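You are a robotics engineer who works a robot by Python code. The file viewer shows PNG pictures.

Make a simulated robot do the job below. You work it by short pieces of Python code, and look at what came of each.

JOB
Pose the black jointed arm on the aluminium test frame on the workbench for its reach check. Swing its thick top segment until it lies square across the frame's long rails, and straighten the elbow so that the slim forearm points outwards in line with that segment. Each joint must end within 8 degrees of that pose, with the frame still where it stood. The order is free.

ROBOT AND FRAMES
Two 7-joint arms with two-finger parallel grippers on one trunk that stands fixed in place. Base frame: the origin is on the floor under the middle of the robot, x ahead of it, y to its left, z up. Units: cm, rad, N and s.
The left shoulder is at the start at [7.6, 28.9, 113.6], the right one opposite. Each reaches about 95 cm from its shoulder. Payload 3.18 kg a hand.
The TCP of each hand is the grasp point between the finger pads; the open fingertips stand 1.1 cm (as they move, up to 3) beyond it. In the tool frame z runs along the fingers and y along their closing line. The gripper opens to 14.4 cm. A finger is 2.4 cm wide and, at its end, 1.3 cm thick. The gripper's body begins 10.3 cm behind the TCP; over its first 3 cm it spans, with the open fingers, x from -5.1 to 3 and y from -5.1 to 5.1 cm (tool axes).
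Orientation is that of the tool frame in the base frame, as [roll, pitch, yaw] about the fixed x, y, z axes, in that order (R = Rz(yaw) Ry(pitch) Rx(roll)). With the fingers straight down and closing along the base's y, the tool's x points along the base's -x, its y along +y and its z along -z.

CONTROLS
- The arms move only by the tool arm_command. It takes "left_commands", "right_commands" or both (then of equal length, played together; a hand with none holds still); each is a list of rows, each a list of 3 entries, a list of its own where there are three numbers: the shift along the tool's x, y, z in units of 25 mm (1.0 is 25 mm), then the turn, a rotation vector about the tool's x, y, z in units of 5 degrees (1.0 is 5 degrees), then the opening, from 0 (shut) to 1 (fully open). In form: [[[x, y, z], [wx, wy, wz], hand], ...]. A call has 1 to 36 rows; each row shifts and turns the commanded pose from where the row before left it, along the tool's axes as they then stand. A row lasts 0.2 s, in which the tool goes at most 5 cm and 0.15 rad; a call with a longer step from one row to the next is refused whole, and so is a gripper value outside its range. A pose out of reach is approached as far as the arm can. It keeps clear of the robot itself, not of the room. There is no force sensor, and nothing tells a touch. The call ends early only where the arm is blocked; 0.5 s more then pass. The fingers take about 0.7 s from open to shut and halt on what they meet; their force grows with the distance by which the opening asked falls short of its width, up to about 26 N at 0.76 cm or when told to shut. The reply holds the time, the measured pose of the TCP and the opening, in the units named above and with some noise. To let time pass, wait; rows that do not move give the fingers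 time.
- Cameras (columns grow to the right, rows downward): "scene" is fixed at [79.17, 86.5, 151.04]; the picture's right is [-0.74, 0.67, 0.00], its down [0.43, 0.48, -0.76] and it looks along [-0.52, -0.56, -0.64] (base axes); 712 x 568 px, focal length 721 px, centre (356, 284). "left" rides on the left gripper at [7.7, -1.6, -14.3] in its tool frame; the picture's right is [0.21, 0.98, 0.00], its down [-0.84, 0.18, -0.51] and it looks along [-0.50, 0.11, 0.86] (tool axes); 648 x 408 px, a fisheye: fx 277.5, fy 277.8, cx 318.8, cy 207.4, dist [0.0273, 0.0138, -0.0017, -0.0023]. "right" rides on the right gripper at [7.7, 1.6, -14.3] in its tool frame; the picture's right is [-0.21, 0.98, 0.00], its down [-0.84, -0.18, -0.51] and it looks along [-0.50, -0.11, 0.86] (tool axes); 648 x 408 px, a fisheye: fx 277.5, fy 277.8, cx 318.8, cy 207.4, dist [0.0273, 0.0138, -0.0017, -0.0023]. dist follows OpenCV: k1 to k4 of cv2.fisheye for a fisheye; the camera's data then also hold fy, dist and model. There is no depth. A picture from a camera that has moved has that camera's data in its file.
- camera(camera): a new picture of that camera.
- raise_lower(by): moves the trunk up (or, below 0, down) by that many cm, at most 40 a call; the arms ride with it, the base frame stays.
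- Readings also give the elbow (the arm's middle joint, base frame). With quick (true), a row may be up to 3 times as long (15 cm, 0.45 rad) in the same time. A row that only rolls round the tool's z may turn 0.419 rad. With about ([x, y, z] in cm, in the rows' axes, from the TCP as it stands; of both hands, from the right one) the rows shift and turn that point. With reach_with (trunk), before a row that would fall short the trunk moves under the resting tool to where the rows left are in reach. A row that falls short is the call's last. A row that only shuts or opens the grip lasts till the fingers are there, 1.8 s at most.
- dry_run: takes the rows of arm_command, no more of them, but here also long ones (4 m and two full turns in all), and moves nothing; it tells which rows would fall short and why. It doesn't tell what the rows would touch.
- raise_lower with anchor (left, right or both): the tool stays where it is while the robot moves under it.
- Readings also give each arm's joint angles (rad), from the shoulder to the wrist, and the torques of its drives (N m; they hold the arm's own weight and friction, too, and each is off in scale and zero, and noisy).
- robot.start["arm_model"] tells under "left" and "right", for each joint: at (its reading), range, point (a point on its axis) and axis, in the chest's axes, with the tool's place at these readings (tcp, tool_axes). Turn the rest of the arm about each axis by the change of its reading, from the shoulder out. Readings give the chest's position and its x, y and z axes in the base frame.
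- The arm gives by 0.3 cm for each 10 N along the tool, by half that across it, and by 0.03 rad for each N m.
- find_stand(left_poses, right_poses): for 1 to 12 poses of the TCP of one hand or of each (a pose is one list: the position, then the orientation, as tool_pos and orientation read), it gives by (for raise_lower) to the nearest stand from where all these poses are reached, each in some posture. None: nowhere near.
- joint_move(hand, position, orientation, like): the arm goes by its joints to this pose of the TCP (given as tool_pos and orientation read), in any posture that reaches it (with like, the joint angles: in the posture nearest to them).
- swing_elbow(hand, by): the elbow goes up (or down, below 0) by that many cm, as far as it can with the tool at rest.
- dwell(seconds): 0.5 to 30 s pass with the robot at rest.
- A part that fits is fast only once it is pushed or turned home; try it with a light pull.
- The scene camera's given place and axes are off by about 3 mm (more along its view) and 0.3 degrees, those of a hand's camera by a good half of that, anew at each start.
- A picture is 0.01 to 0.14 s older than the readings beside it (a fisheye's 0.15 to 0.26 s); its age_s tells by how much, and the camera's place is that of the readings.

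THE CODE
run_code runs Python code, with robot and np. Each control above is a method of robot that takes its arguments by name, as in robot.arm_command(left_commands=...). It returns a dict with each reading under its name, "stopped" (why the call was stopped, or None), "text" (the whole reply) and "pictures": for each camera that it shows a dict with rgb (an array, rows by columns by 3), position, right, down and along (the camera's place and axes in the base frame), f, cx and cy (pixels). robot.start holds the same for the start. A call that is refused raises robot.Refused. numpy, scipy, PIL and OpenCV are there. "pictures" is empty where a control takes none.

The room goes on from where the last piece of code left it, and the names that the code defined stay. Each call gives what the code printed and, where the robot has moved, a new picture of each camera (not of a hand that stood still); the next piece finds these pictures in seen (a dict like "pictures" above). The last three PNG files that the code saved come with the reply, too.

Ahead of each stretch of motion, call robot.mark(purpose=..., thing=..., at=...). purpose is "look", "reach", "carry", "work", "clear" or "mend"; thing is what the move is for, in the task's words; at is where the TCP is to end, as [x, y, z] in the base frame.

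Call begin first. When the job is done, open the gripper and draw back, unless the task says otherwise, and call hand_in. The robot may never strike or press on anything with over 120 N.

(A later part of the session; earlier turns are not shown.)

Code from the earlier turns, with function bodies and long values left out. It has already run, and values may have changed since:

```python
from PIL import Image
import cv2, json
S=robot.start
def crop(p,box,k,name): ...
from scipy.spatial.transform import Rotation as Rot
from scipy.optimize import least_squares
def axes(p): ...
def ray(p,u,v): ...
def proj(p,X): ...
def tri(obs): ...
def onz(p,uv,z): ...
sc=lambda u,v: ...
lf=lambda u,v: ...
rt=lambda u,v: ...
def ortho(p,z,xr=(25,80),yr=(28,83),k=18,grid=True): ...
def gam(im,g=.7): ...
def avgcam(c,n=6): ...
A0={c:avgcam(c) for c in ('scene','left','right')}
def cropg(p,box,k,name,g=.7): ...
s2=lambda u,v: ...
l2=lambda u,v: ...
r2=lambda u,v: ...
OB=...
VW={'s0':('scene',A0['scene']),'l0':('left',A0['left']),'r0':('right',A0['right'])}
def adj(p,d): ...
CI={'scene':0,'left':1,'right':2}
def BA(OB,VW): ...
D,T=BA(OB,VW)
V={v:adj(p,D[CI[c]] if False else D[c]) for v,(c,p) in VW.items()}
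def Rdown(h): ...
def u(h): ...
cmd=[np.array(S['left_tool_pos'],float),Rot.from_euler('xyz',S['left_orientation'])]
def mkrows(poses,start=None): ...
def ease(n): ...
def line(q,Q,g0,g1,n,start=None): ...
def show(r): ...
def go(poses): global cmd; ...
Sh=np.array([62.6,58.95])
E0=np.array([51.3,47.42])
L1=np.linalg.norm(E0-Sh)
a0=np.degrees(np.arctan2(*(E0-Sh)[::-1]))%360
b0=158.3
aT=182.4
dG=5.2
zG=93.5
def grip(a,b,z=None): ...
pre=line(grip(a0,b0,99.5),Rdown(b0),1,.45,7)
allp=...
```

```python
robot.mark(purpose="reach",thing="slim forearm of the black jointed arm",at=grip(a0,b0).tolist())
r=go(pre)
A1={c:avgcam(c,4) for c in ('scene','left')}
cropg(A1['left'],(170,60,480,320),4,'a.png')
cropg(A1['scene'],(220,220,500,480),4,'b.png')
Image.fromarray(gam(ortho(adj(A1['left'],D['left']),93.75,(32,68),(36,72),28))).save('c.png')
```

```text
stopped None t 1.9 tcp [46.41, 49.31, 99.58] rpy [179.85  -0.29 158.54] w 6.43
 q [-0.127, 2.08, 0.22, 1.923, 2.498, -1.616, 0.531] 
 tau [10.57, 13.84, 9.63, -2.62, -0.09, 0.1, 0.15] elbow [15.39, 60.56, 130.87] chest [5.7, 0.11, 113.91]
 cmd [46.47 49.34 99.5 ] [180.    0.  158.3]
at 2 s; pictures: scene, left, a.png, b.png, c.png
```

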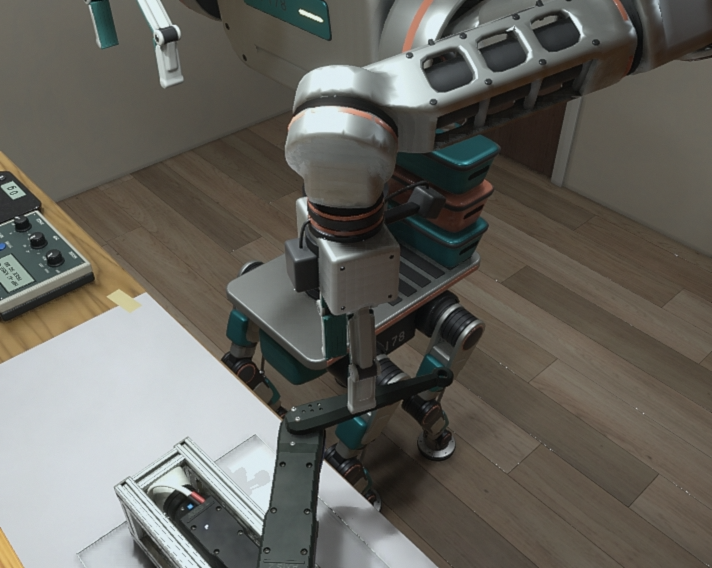

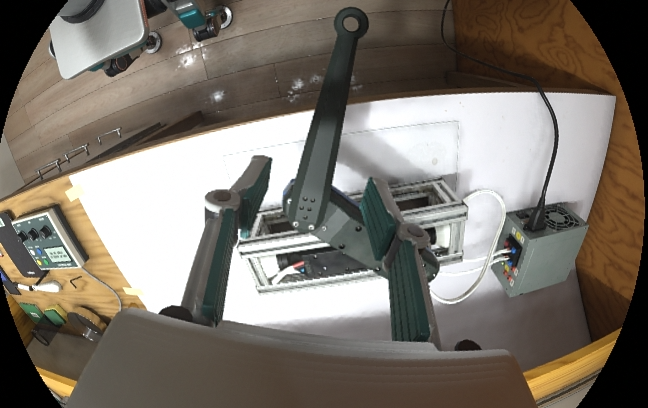

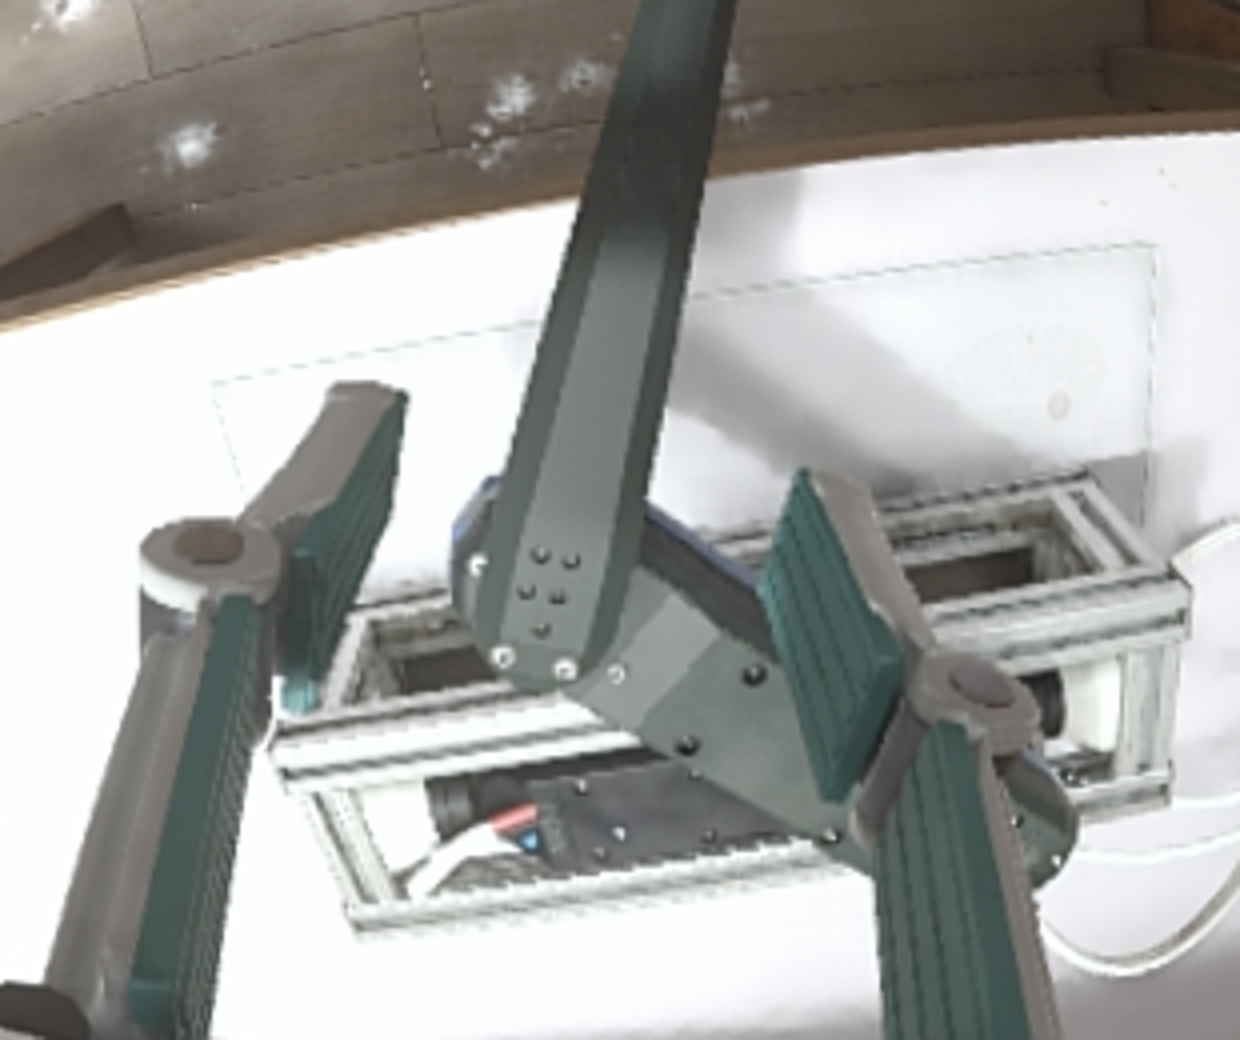

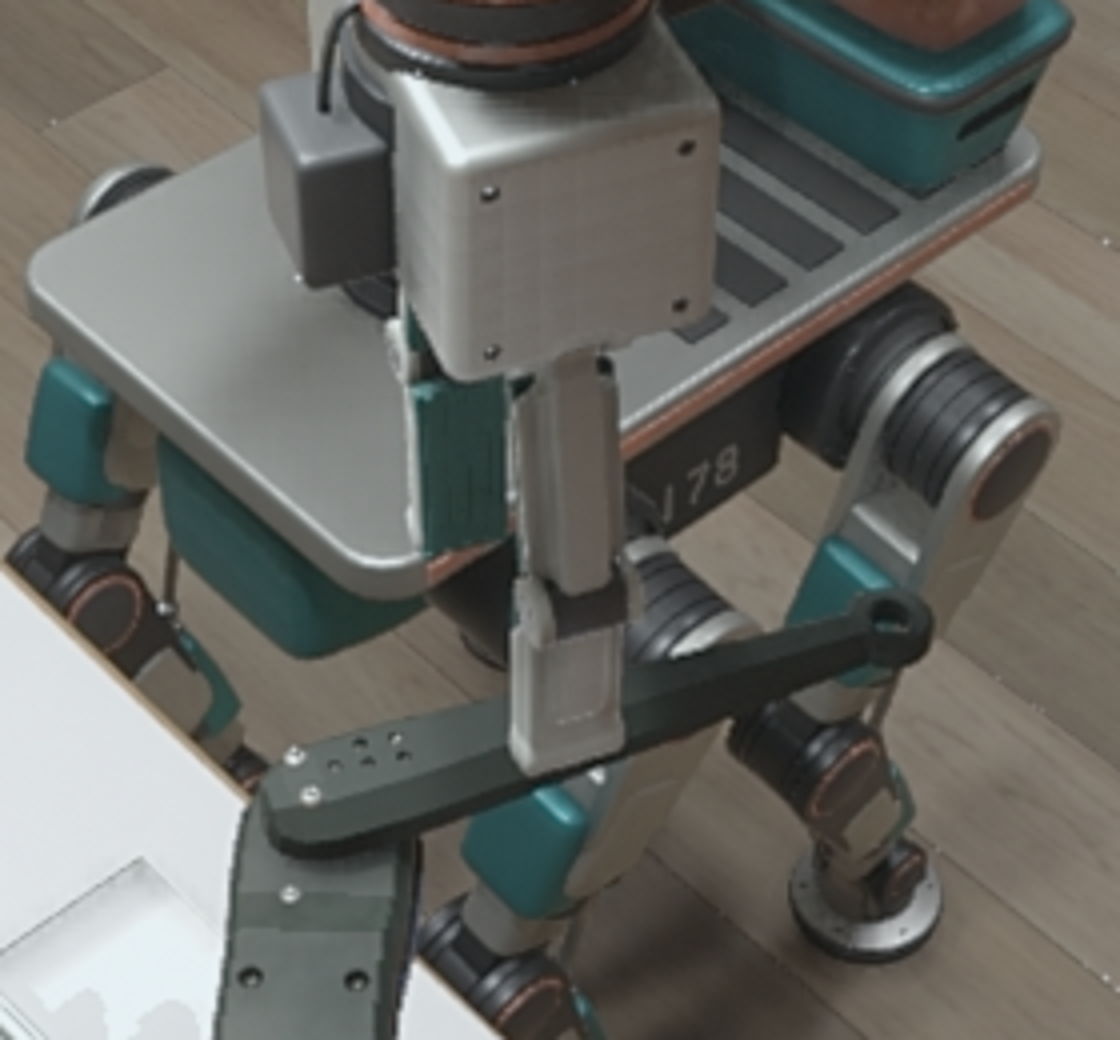

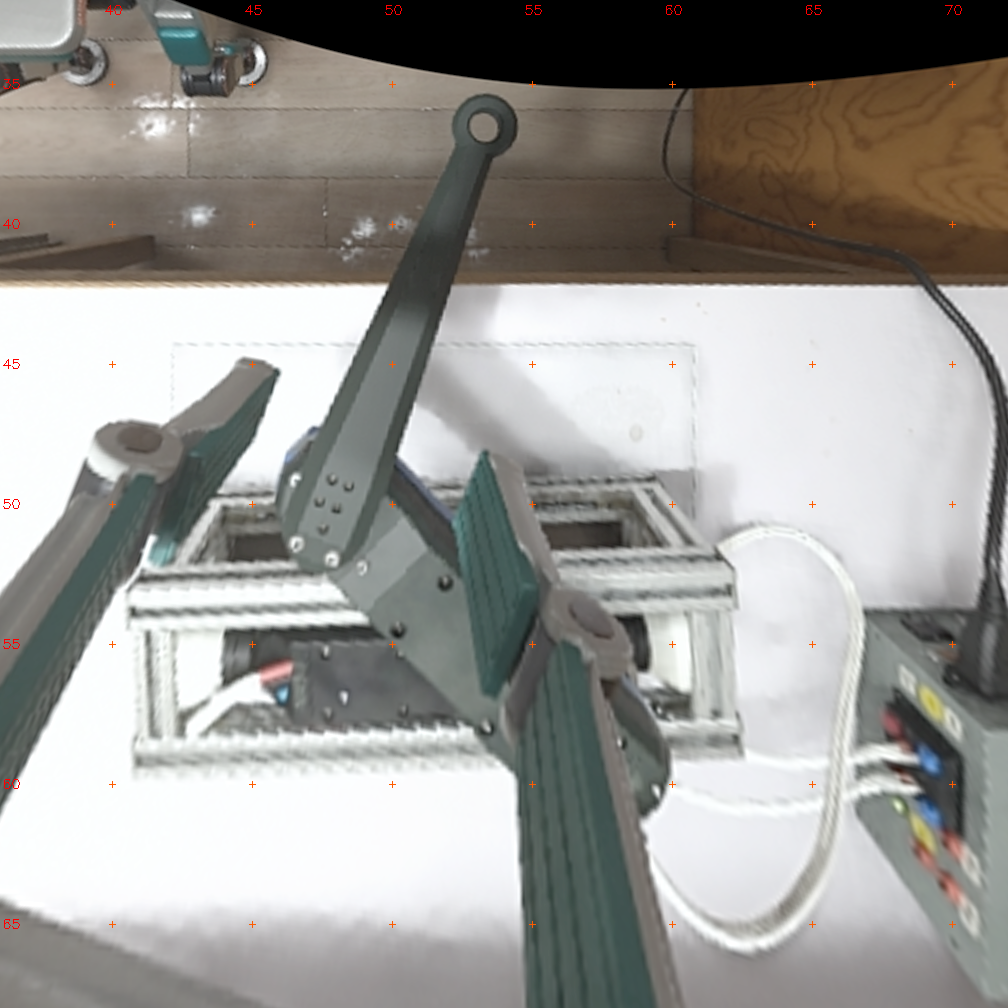

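```python
l3=lambda u_,v:np.array([170+u_/4-.5,60+v/4-.5]); s3=lambda u_,v:np.array([220+u_/4-.5,220+v/4-.5])
VW['l1']=('left',A1['left'])
for n,uv in dict(scrA=(503,657),scrB=(565,668),scrC=(616,673),scrD=(478,566),f1=(542,630),f2=(527,592),f3=(558,597),f4=(541,554),f5=(571,561),h1=(687,745),h2=(754,674),h3=(830,835),h6=(1017,821),g5=(582,786),g6=(601,853),g4=(709,836),blue=(530,843),plate=(213,383)).items(): OB[n]['l1']=l3(*uv)
OB['ring']['l1']=np.array([350.5,23.])
D,T=BA(OB,VW)
for n in T: print(n,T[n])
V={v:adj(p,D[c]) for v,(c,p) in VW.items()}
# fingertip corner: pad of the -y finger, camera side
print('tip',tri([(V['s0'],s3(508,540)),(V['l1'],l3(407,393))]))
ims=[]
for v,z in (('l0',91.8),('r0',91.8),('l1',91.8),('s0',91.8),('l1',93.0),('s0',93.0)):
    im=gam(ortho(V[v],z,(46,56),(43,53),40),.6)
    for rr in (1.6,2.3): cv2.circle(im,(int((E0[1]-43)*40),int((E0[0]-46)*40)),int(rr*40),(255,255,0),1)
    ims.append(im)
Image.fromarray(np.vstack([np.hstack(ims[:3]),np.hstack(ims[3:])])).save('a.png')
Image.fromarray(np.vstack([ortho(V[v],86,(54,72),(32,72),28) for v in ('l0','l1')])).save('b.png')
```

```text
rms 0.5632824601904981 
 [[-0.07 -0.16 -0.25  0.62 -0.04  0.8 ]
 [ 0.97 -0.54 -0.06 -2.31  0.2   0.4 ]
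 [-0.61  0.02 -0.11  0.38 -0.02 -0.52]]
ring [36.25 53.49 93.21]
scrA [51.48 46.67 93.55]
scrB [51.98 47.95 93.56]
scrC [53.5  48.86 91.75]
scrD [50.17 46.19 91.58]
f1 [50.92 47.63 93.54]
f2 [49.97 47.49 93.51]
f3 [50.18 48.11 93.53]
f4 [49.15 47.94 93.48]
f5 [49.4  48.55 93.52]
h1 [55.85 50.29 91.91]
h2 [53.98 52.14 91.94]
h3 [59.59 53.78 91.93]
h4 [57.36 55.96 91.9 ]
h5 [62.48 56.57 91.89]
h6 [60.13 58.93 91.99]
g5 [61.64 46.56 85.93]
g6 [64.75 46.7  86.  ]
g3 [61.56 50.25 85.91]
g4 [64.49 50.45 86.06]
blue [63.71 44.44 86.02]
plate [49.22 34.54 75.66]
tip (array([44.23, 46.77, 96.53]), [array([-0.2, -0.1]), array([ 0.3, -0.3])])
at 2 s; pictures: a.png, b.png
```

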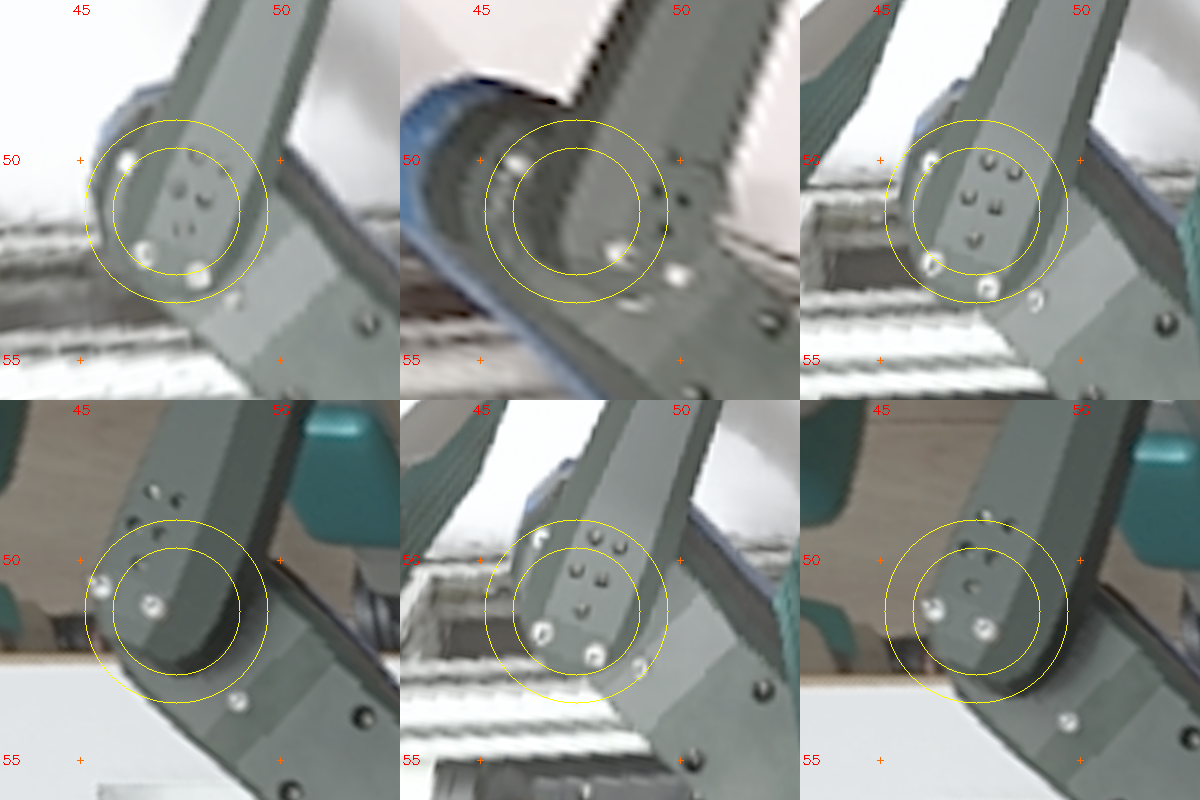

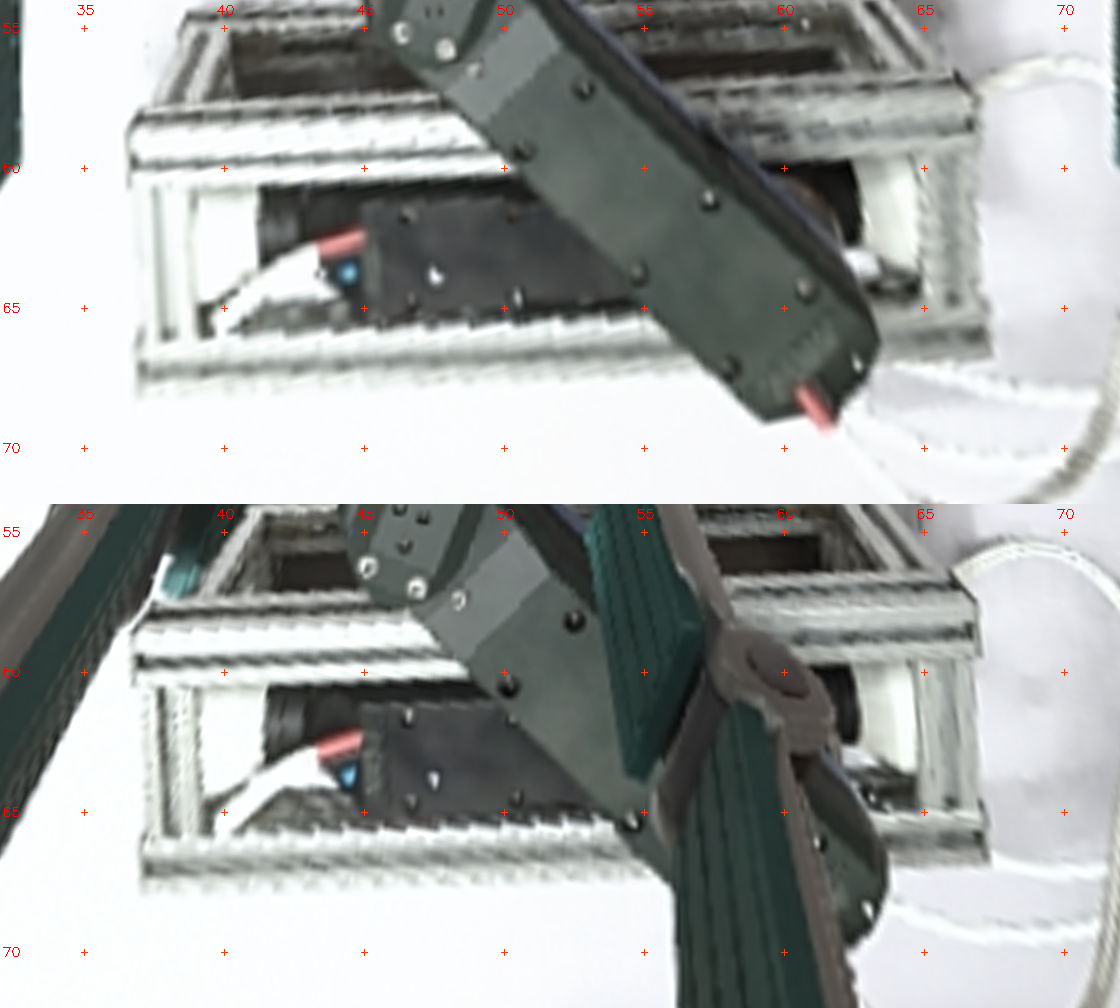

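```python
Sh=np.array([62.6,59.03]); E0=np.array([51.3,47.5]); L1=np.linalg.norm(E0-Sh)
a0=np.degrees(np.arctan2(*(E0-Sh)[::-1]))%360; b0=158.2
G0=grip(a0,b0); print(G0)
ps=line(G0,Rdown(b0),.45,.36,5)
ps+=[(G0,Rdown(b0),g) for g in (.28,.22,.0)]
r=go(ps)
A2={c:avgcam(c,4) for c in ('scene','left')}
cropg(A2['left'],(170,60,480,320),4,'a.png')
cropg(A2['scene'],(80,300,480,568),3,'b.png')
```

```text
[46.47 49.43 93.5 ]
stopped None t 4.4 tcp [46.39, 49.5, 93.47] rpy [179.97  -0.17 158.54] w 2.88
 q [-0.23, 2.026, 0.208, 1.963, 2.342, -1.491, 0.524] 
 tau [11.32, 13.73, 9.43, -2.12, 0.01, -0.04, 0.14] elbow [16.42, 61.42, 128.19] chest [5.69, 0.12, 113.91]
 cmd [46.47 49.43 93.5 ] [180.    0.  158.2]
at 4 s; pictures: scene, left, a.png, b.png
```

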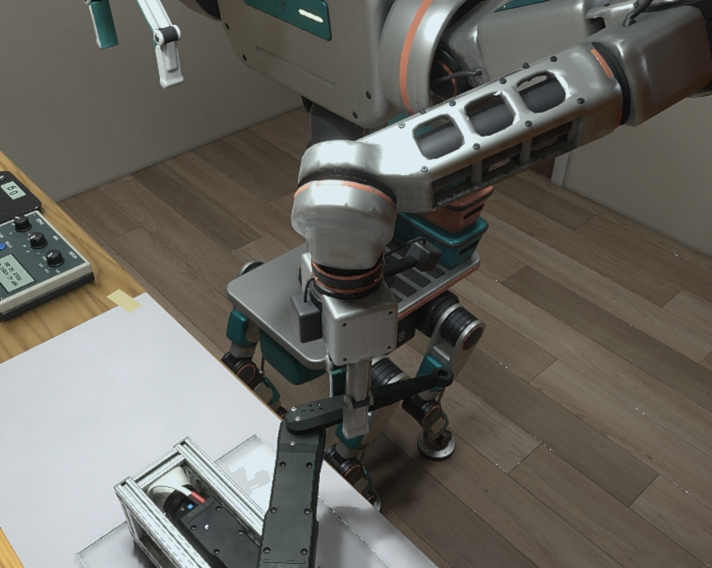

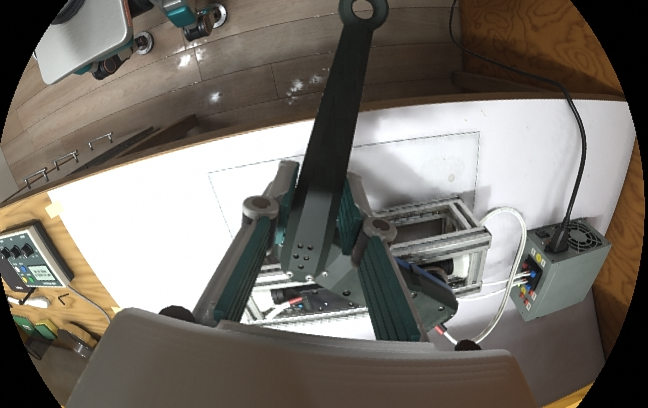

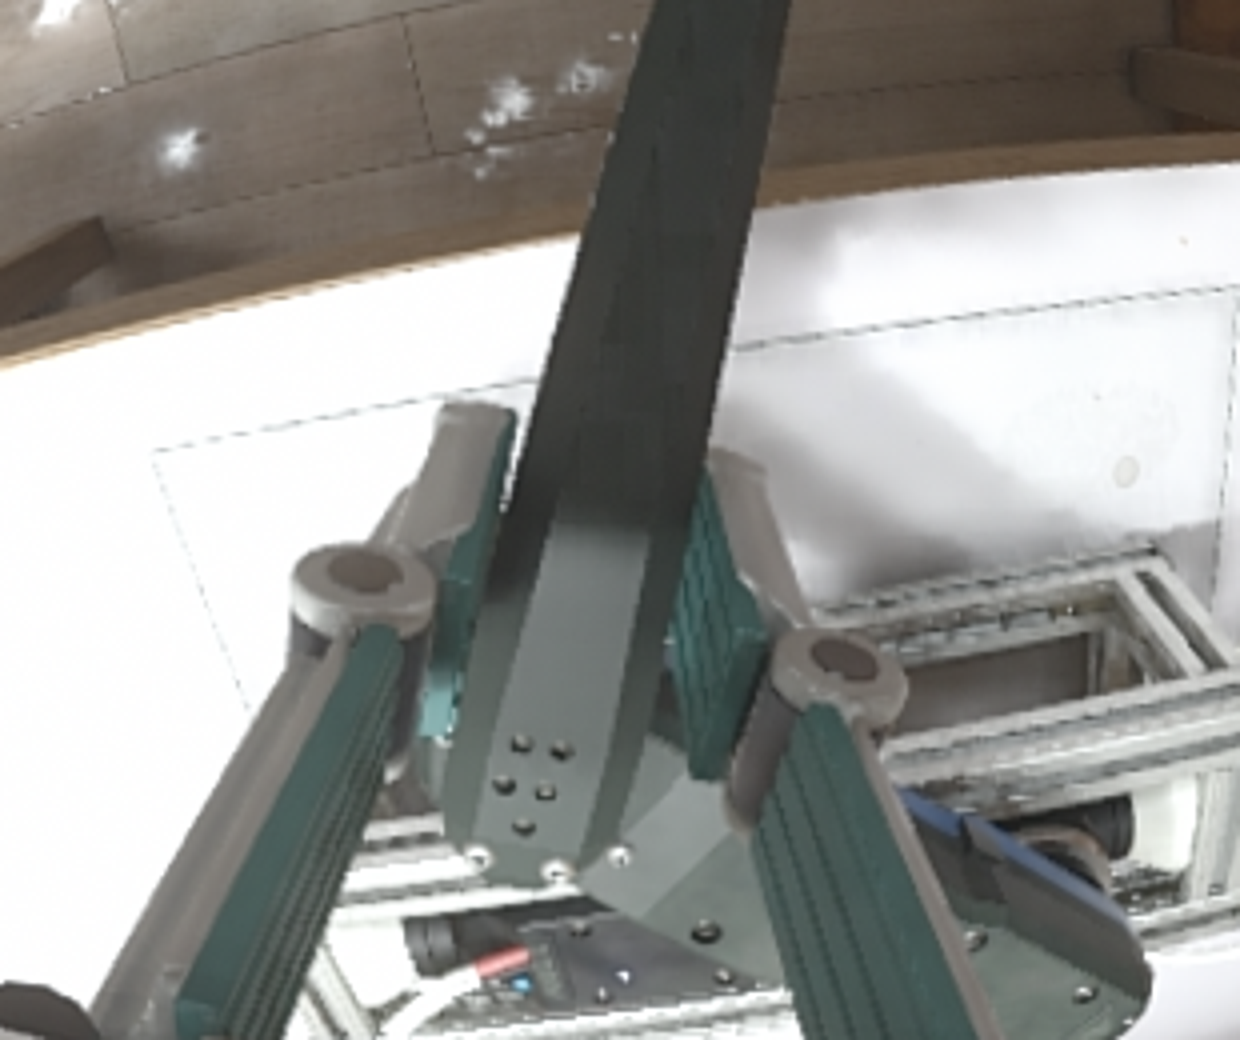

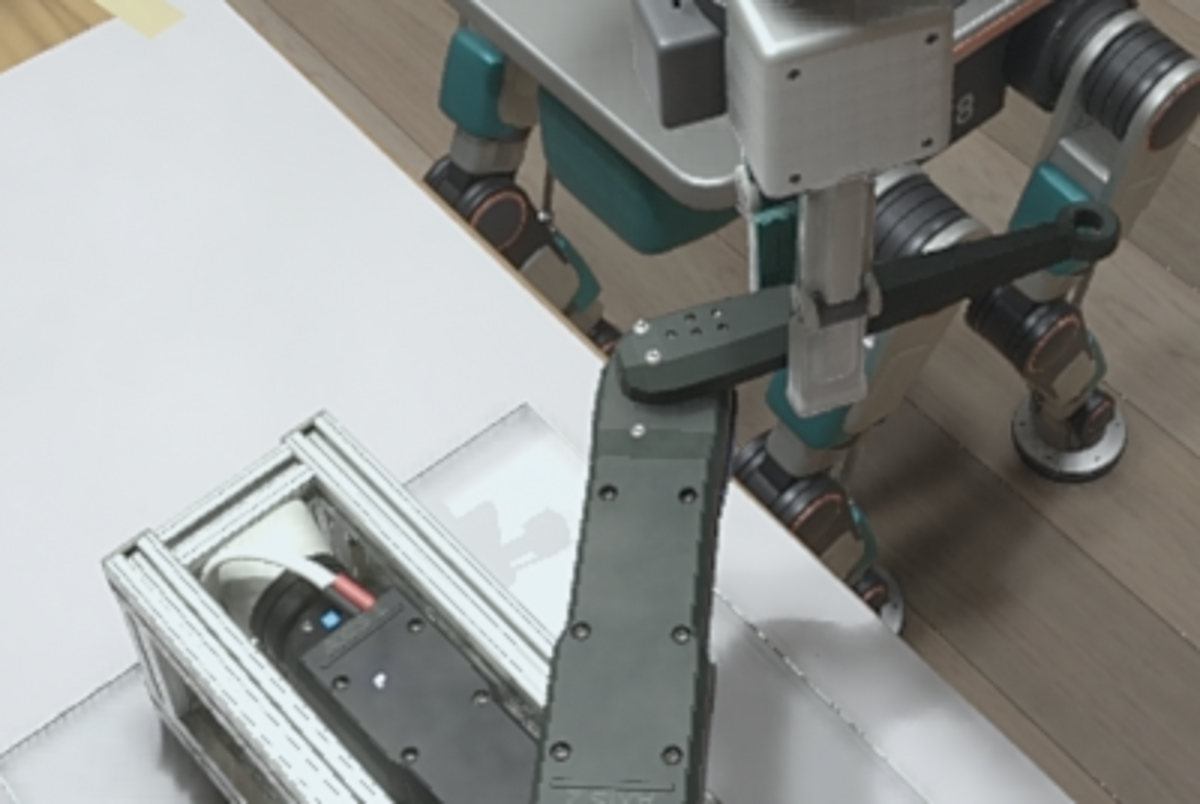

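```python
def arc(s0,s1,n):
    return [(grip(a0+(aT-a0)*s,b0+(aT-b0)*s),Rdown(b0+(aT-b0)*s),0.) for s in s0+(s1-s0)*ease(n)]
robot.mark(purpose="work",thing="black jointed arm: swing the thick top segment square and straighten the elbow",at=grip(aT,aT).tolist())
r=go(arc(0,.33,7))
A3={c:avgcam(c,4) for c in ('scene','left')}
cropg(A3['left'],(170,60,520,340),4,'a.png')
cropg(A3['scene'],(80,328,560,568),3,'b.png')
def frameshift(p):
    box=(slice(430,530),slice(105,225))
    a=cv2.cvtColor(A0['scene']['rgb'].astype(np.float32),cv2.COLOR_RGB2GRAY); b=cv2.cvtColor(p['rgb'].astype(np.float32),cv2.COLOR_RGB2GRAY)
    pts=np.float32([[187,438],[116,487],[190,506],[207,526],[130,478],[184,455]]).reshape(-1,1,2)
    q,st,e=cv2.calcOpticalFlowPyrLK(a.astype(np.uint8),b.astype(np.uint8),pts,None,winSize=(15,15),maxLevel=2)
    for x,y in zip(pts[:,0],q[:,0]): print(x,y-x,onz(V['s0'],y,86)-onz(V['s0'],x,86))
frameshift(A3['scene'])
```

```text
stopped None t 6.2 tcp [43.76, 51.89, 93.53] rpy [179.91   0.   166.22] w 2.88
 q [-0.017, 1.946, 0.033, 2.005, 2.325, -1.562, 0.649] 
 tau [9.27, 15.62, 9.18, -1.3, 0.13, -0.21, 0.19] elbow [12.61, 63.04, 126.47] chest [5.71, -0.01, 113.85]
 cmd [43.76 51.88 93.5 ] [180.     0.   166.19]
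[187. 438.] [-0.   -0.01] [-0. -0.  0.]
[116. 487.] [0.02 0.01] [-0.  0.  0.]
[190. 506.] [-0.   -0.01] [-0. -0.  0.]
[207. 526.] [0.   0.01] [0. 0. 0.]
[130. 478.] [0.05 0.  ] [-0.  0.  0.]
[184. 455.] [ 0.01 -0.02] [-0. -0.  0.]
at 6 s; pictures: scene, left, a.png, b.png
```

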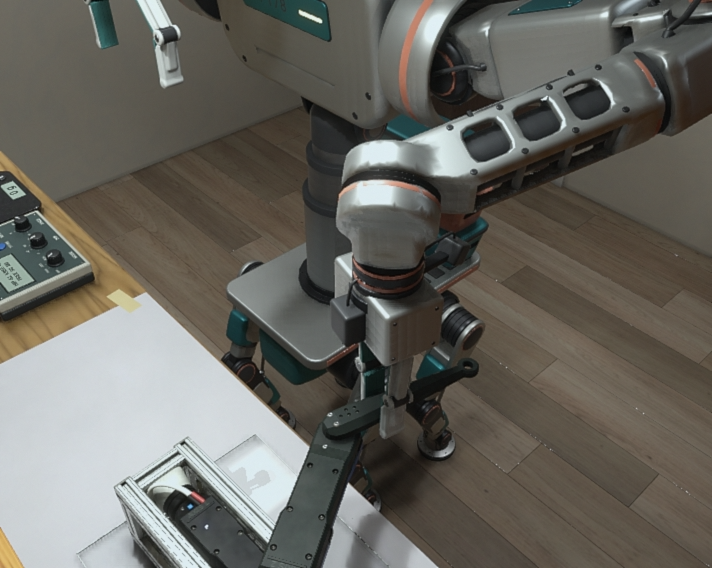

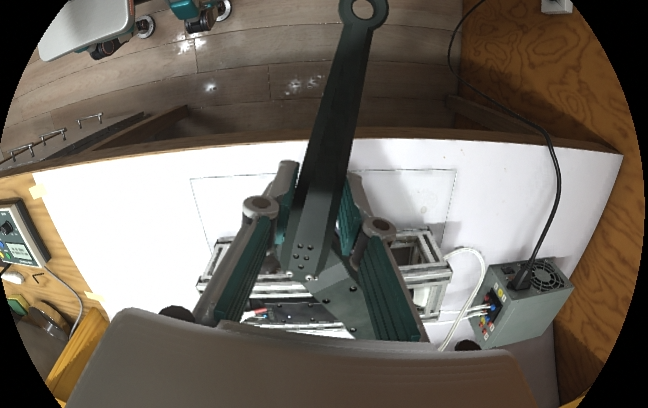

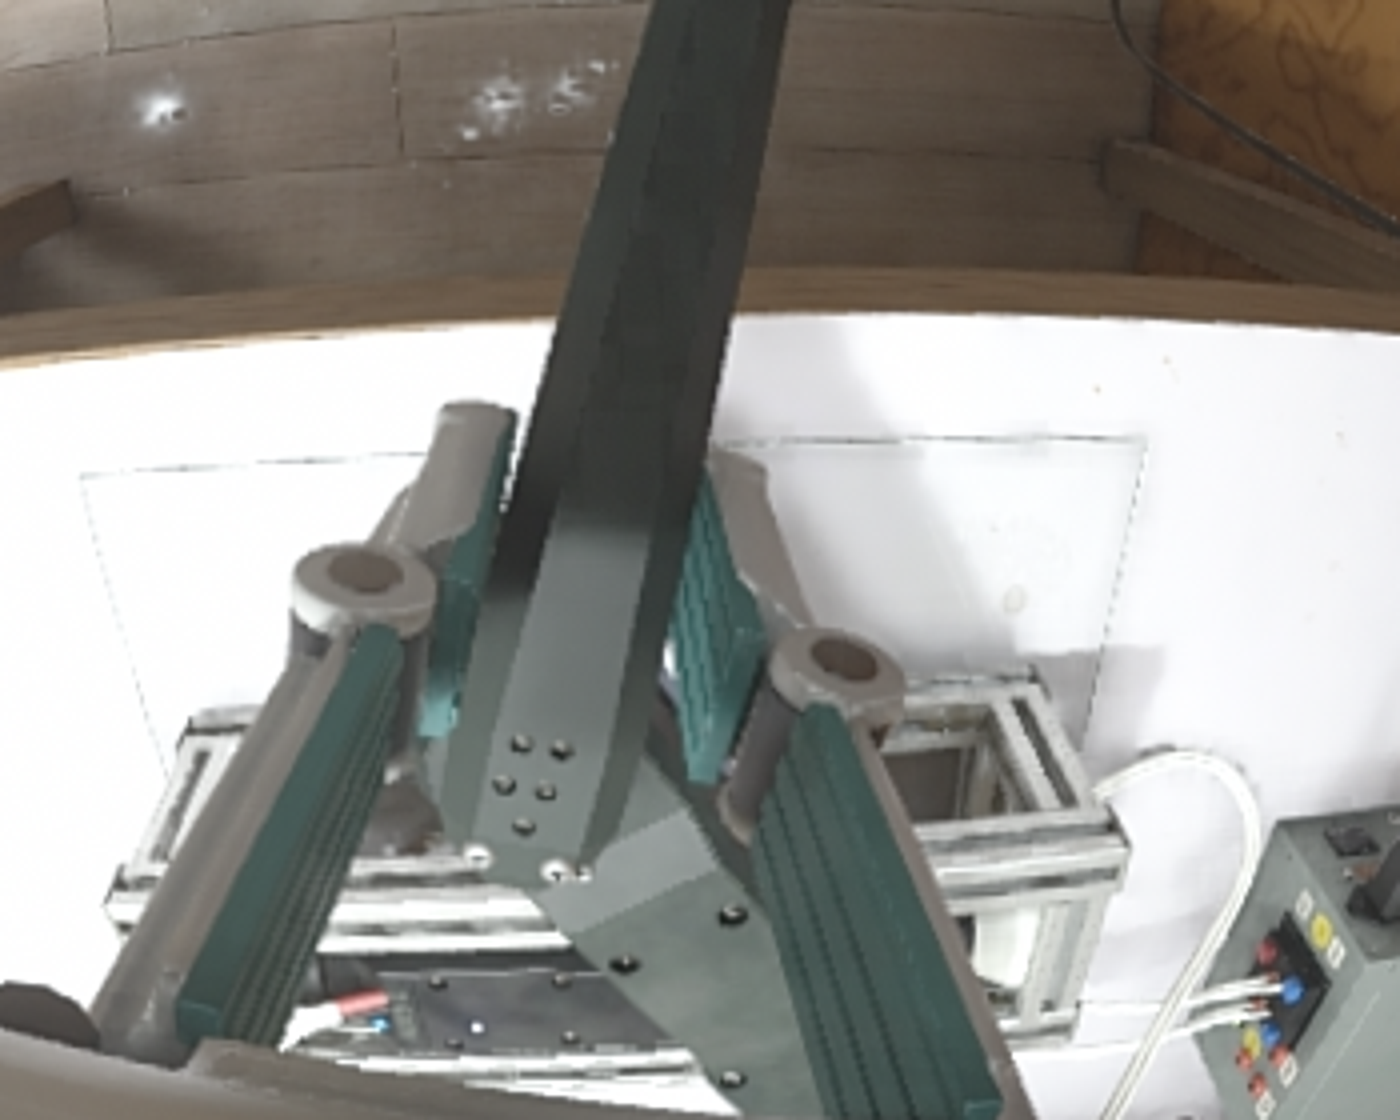

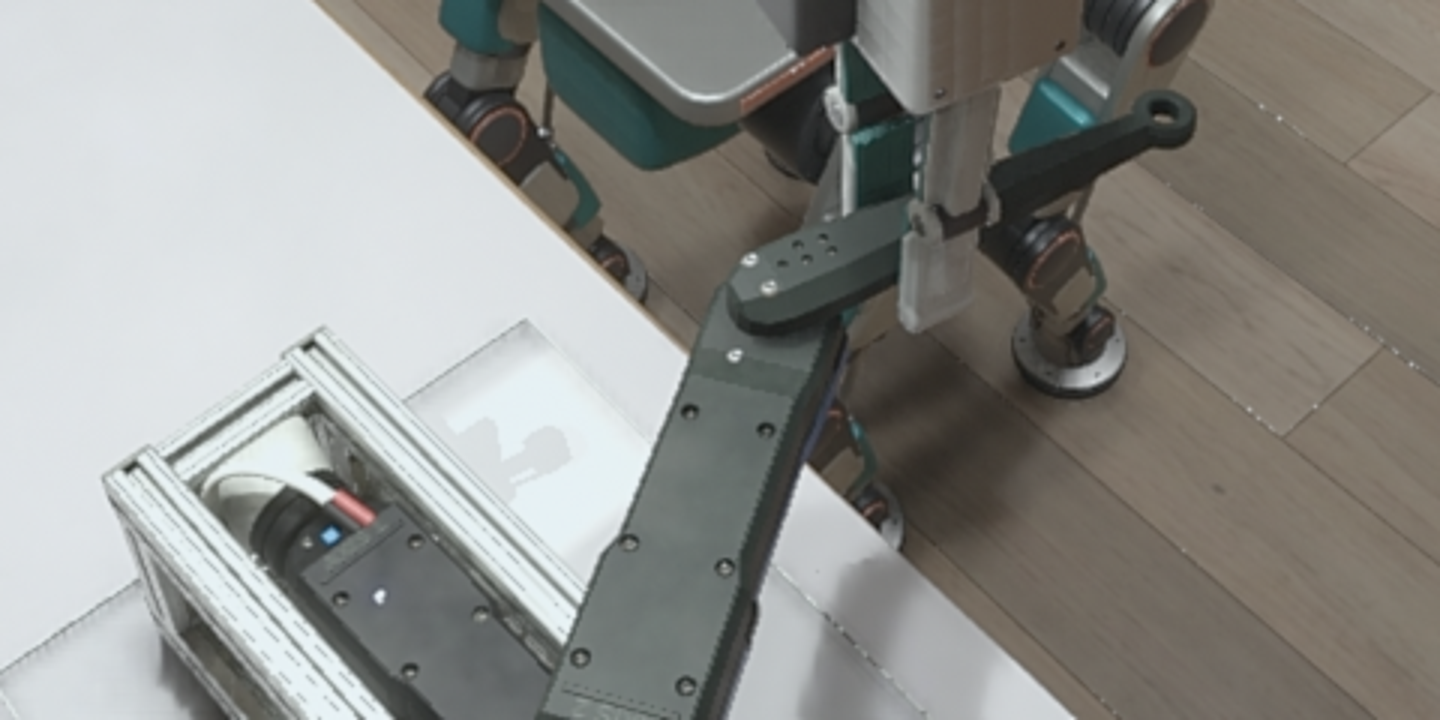

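```python
def rigid(a,b):
    a=np.array(a)[:,:2];b=np.array(b)[:,:2];ca,cb=a.mean(0),b.mean(0)
    H=(a-ca).T@(b-cb); t=np.arctan2(H[0,1]-H[1,0],H[0,0]+H[1,1])
    R=np.array([[np.cos(t),-np.sin(t)],[np.sin(t),np.cos(t)]]); tr=cb-R@ca
    return np.degrees(t),R,tr,np.abs(a@R.T+tr-b).max()
s4=lambda u_,v:np.array([80+u_/3-.5,328+v/3-.5])
def fit(d,f=s4):
    a=[onz(V['s0'],OB[n]['s0'],T[n][2]) for n in d]; b=[onz(V['s0'],f(*d[n]),T[n][2]) for n in d]
    return rigid(a,b)
t1,R1,tr1,e=fit(dict(scrC=(735,355),h1=(690,412),h2=(766,430),h3=(629,543),h4=(724,567),h5=(581,658),h6=(686,686)))
print('segment turned',t1,'err',e,'pivot',np.linalg.solve(np.eye(2)-R1,tr1))
t2,R2,tr2,e=fit(dict(scrA=(750,260),scrB=(769,288),f1=(783,264),f2=(798,244),f3=(807,259),f4=(824,238),f5=(832,251),ring=(1165,106)))
print('forearm turned',t2,'err',e,'elbow (start place)',np.linalg.solve(R1-R2,tr2-tr1))
```

```text
segment turned -13.669243178875417 err 0.05152768258035678 pivot [62.78 59.23]
forearm turned 8.407122575968012 err 0.05256490169531247 elbow (start place) [51.27 47.56]
at 6 s; pictures: none, as the robot has not moved
```

```python
Sh=np.array([62.7,59.15]); L1=np.linalg.norm(E0-Sh); a0=np.degrees(np.arctan2(*(E0-Sh)[::-1]))%360
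print(grip(a0+(aT-a0)*.33,b0+(aT-b0)*.33),cmd[0])
r=go(arc(.33,1.,12))
A4={c:avgcam(c,4) for c in ('scene','left')}
cropg(A4['scene'],(80,328,560,568),3,'a.png')
frameshift(A4['scene'])
Image.fromarray(gam(ortho(adj(A4['scene'],D['scene']),92.5,(25,72),(35,72),22))).save('b.png')
```

```text
[43.73 51.91 93.5 ] [43.76 51.88 93.5 ]
stopped None t 8.9 tcp [41.13, 58.22, 93.57] rpy [ 179.91    0.17 -177.79] w 2.88
 q [0.279, 1.955, -0.316, 1.941, 2.334, -1.548, 0.731] 
 tau [7.46, 18.34, 10.94, -2.84, -0.27, 0.44, 0.26] elbow [8.34, 62.65, 126.53] chest [5.66, -0.02, 113.88]
 cmd [41.22 58.25 93.5 ] [ 180.     0.  -177.6]
[187. 438.] [0.01 0.01] [0. 0. 0.]
[116. 487.] [0.03 0.  ] [-0.  0.  0.]
[190. 506.] [-0.01 -0.  ] [ 0. -0.  0.]
[207. 526.] [ 0.01 -0.  ] [-0.  0.  0.]
[130. 478.] [0.03 0.02] [-0.  0.  0.]
[184. 455.] [ 0.01 -0.01] [-0. -0.  0.]
at 9 s; pictures: scene, left, a.png, b.png
```

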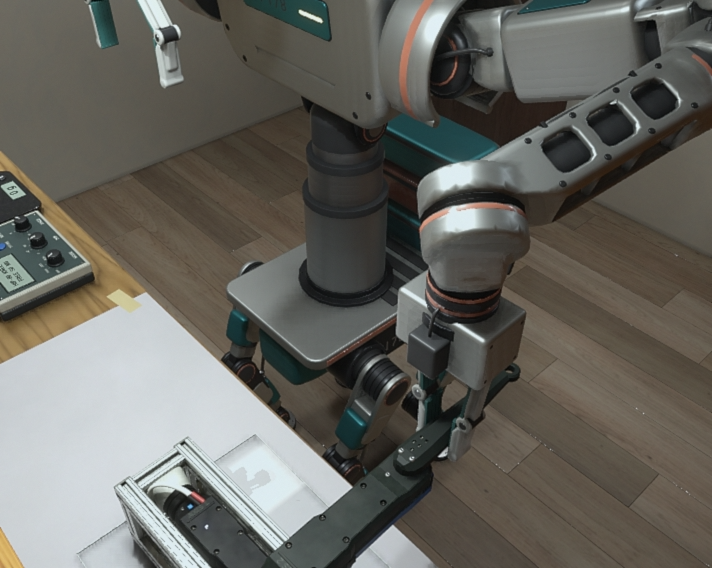

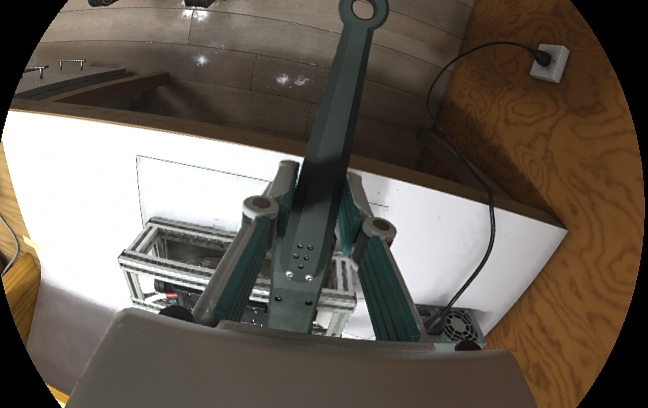

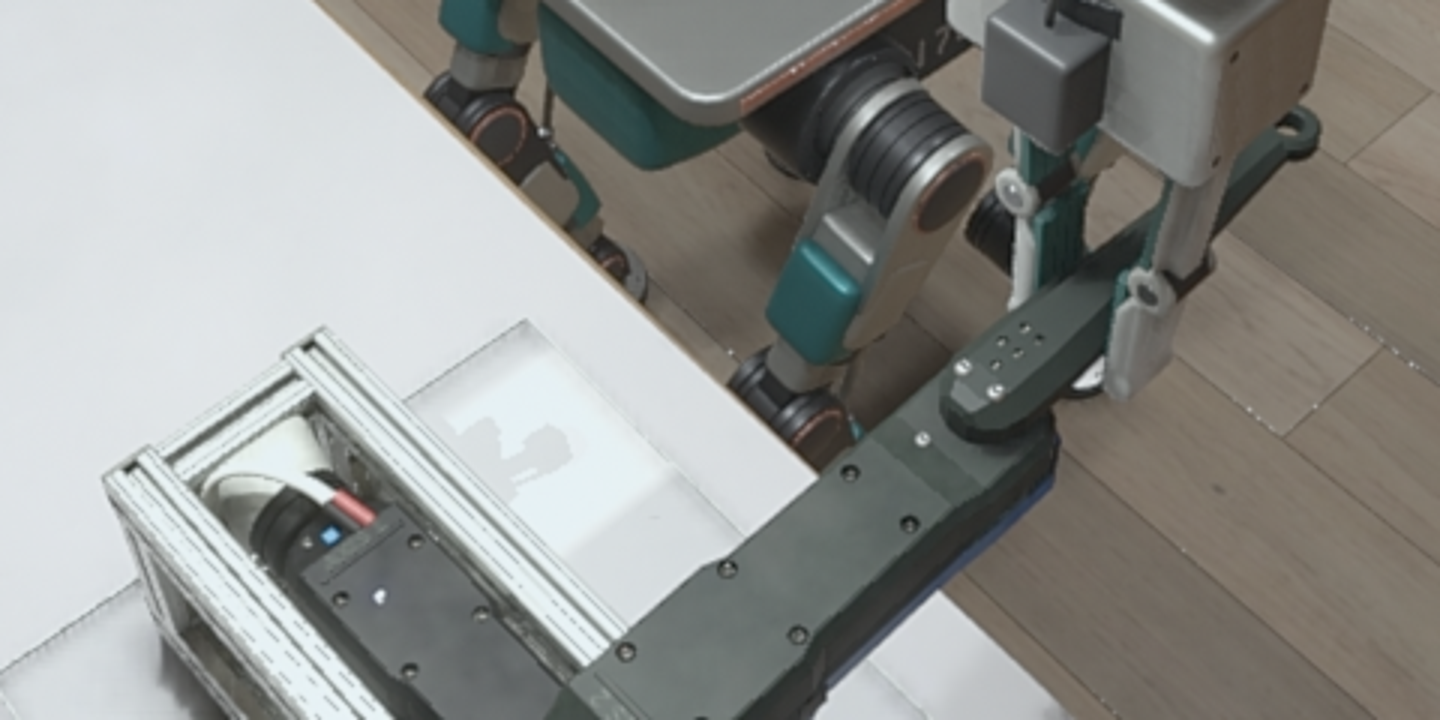

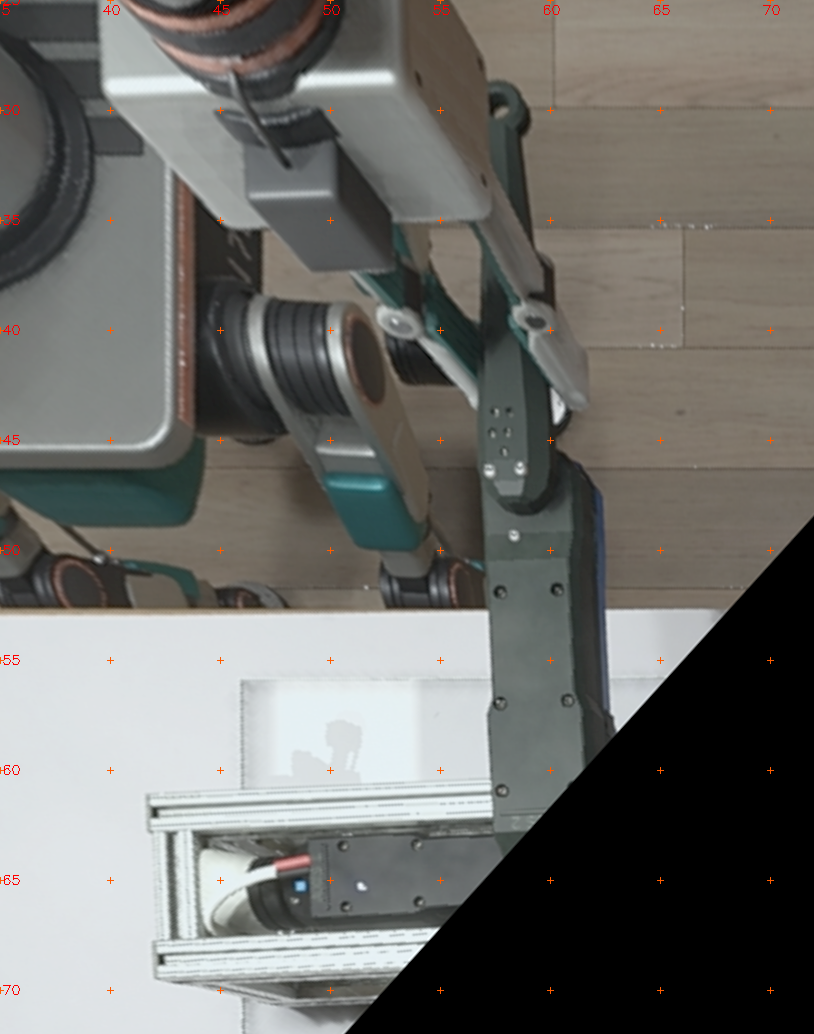

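```python
t1,R1,tr1,e=fit(dict(scrC=(923,439),h1=(850,473),h2=(909,524),h3=(728,569),h4=(798,635),h5=(626,652)))
t2,R2,tr2,e2=fit(dict(scrA=(963,368),scrB=(995,391),f1=(997,365),f2=(1002,342),f3=(1018,353),f4=(1025,328),f5=(1039,339),ring=(1292,123)))
print('segment',225.6+t1,'forearm',158.2+t2,'target',aT,e,e2)
```

```text
segment 182.55627292228382 forearm 181.57593593536052 target 182.4 0.022166336170833745 0.042737582511499284
at 9 s; pictures: none, as the robot has not moved
```

```python
top=cmd[0]+np.array([0,0,16.])
robot.mark(purpose="clear",thing="slim forearm of the black jointed arm",at=top.tolist())
ps=[(cmd[0],cmd[1],.5)]+line(top,cmd[1],.5,1.,7)
r=go(ps)
A5={c:avgcam(c,4) for c in ('scene','left','right')}
frameshift(A5['scene'])
cropg(A5['scene'],(80,328,560,568),3,'a.png')
Image.fromarray(gam(ortho(adj(A5['left'],D['left']),92.5,(25,75),(33,83),20))).save('b.png')
cropg(A5['right'],(440,10,648,250),4,'c.png')
```

```text
stopped None t 11.5 tcp [41.03, 58.17, 109.44] rpy [-179.74    0.11 -177.56] w 14.42
 q [0.288, 2.204, -0.138, 1.768, 2.77, -1.815, 0.689] 
 tau [6.51, 16.74, 9.43, -4.36, 0.03, -0.04, 0.1] elbow [7.53, 58.38, 135.12] chest [5.67, -0.0, 113.9]
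 cmd [ 41.22  58.25 109.5 ] [ 180.     0.  -177.6]
[187. 438.] [0. 0.] [-0.  0.  0.]
[116. 487.] [0.03 0.02] [-0.  0.  0.]
[190. 506.] [-0.  0.] [ 0. -0.  0.]
[207. 526.] [0.01 0.  ] [-0.  0.  0.]
[130. 478.] [0.01 0.03] [0. 0. 0.]
[184. 455.] [ 0.01 -0.01] [-0. -0.  0.]
at 12 s; pictures: scene, left, a.png, b.png, c.png
```

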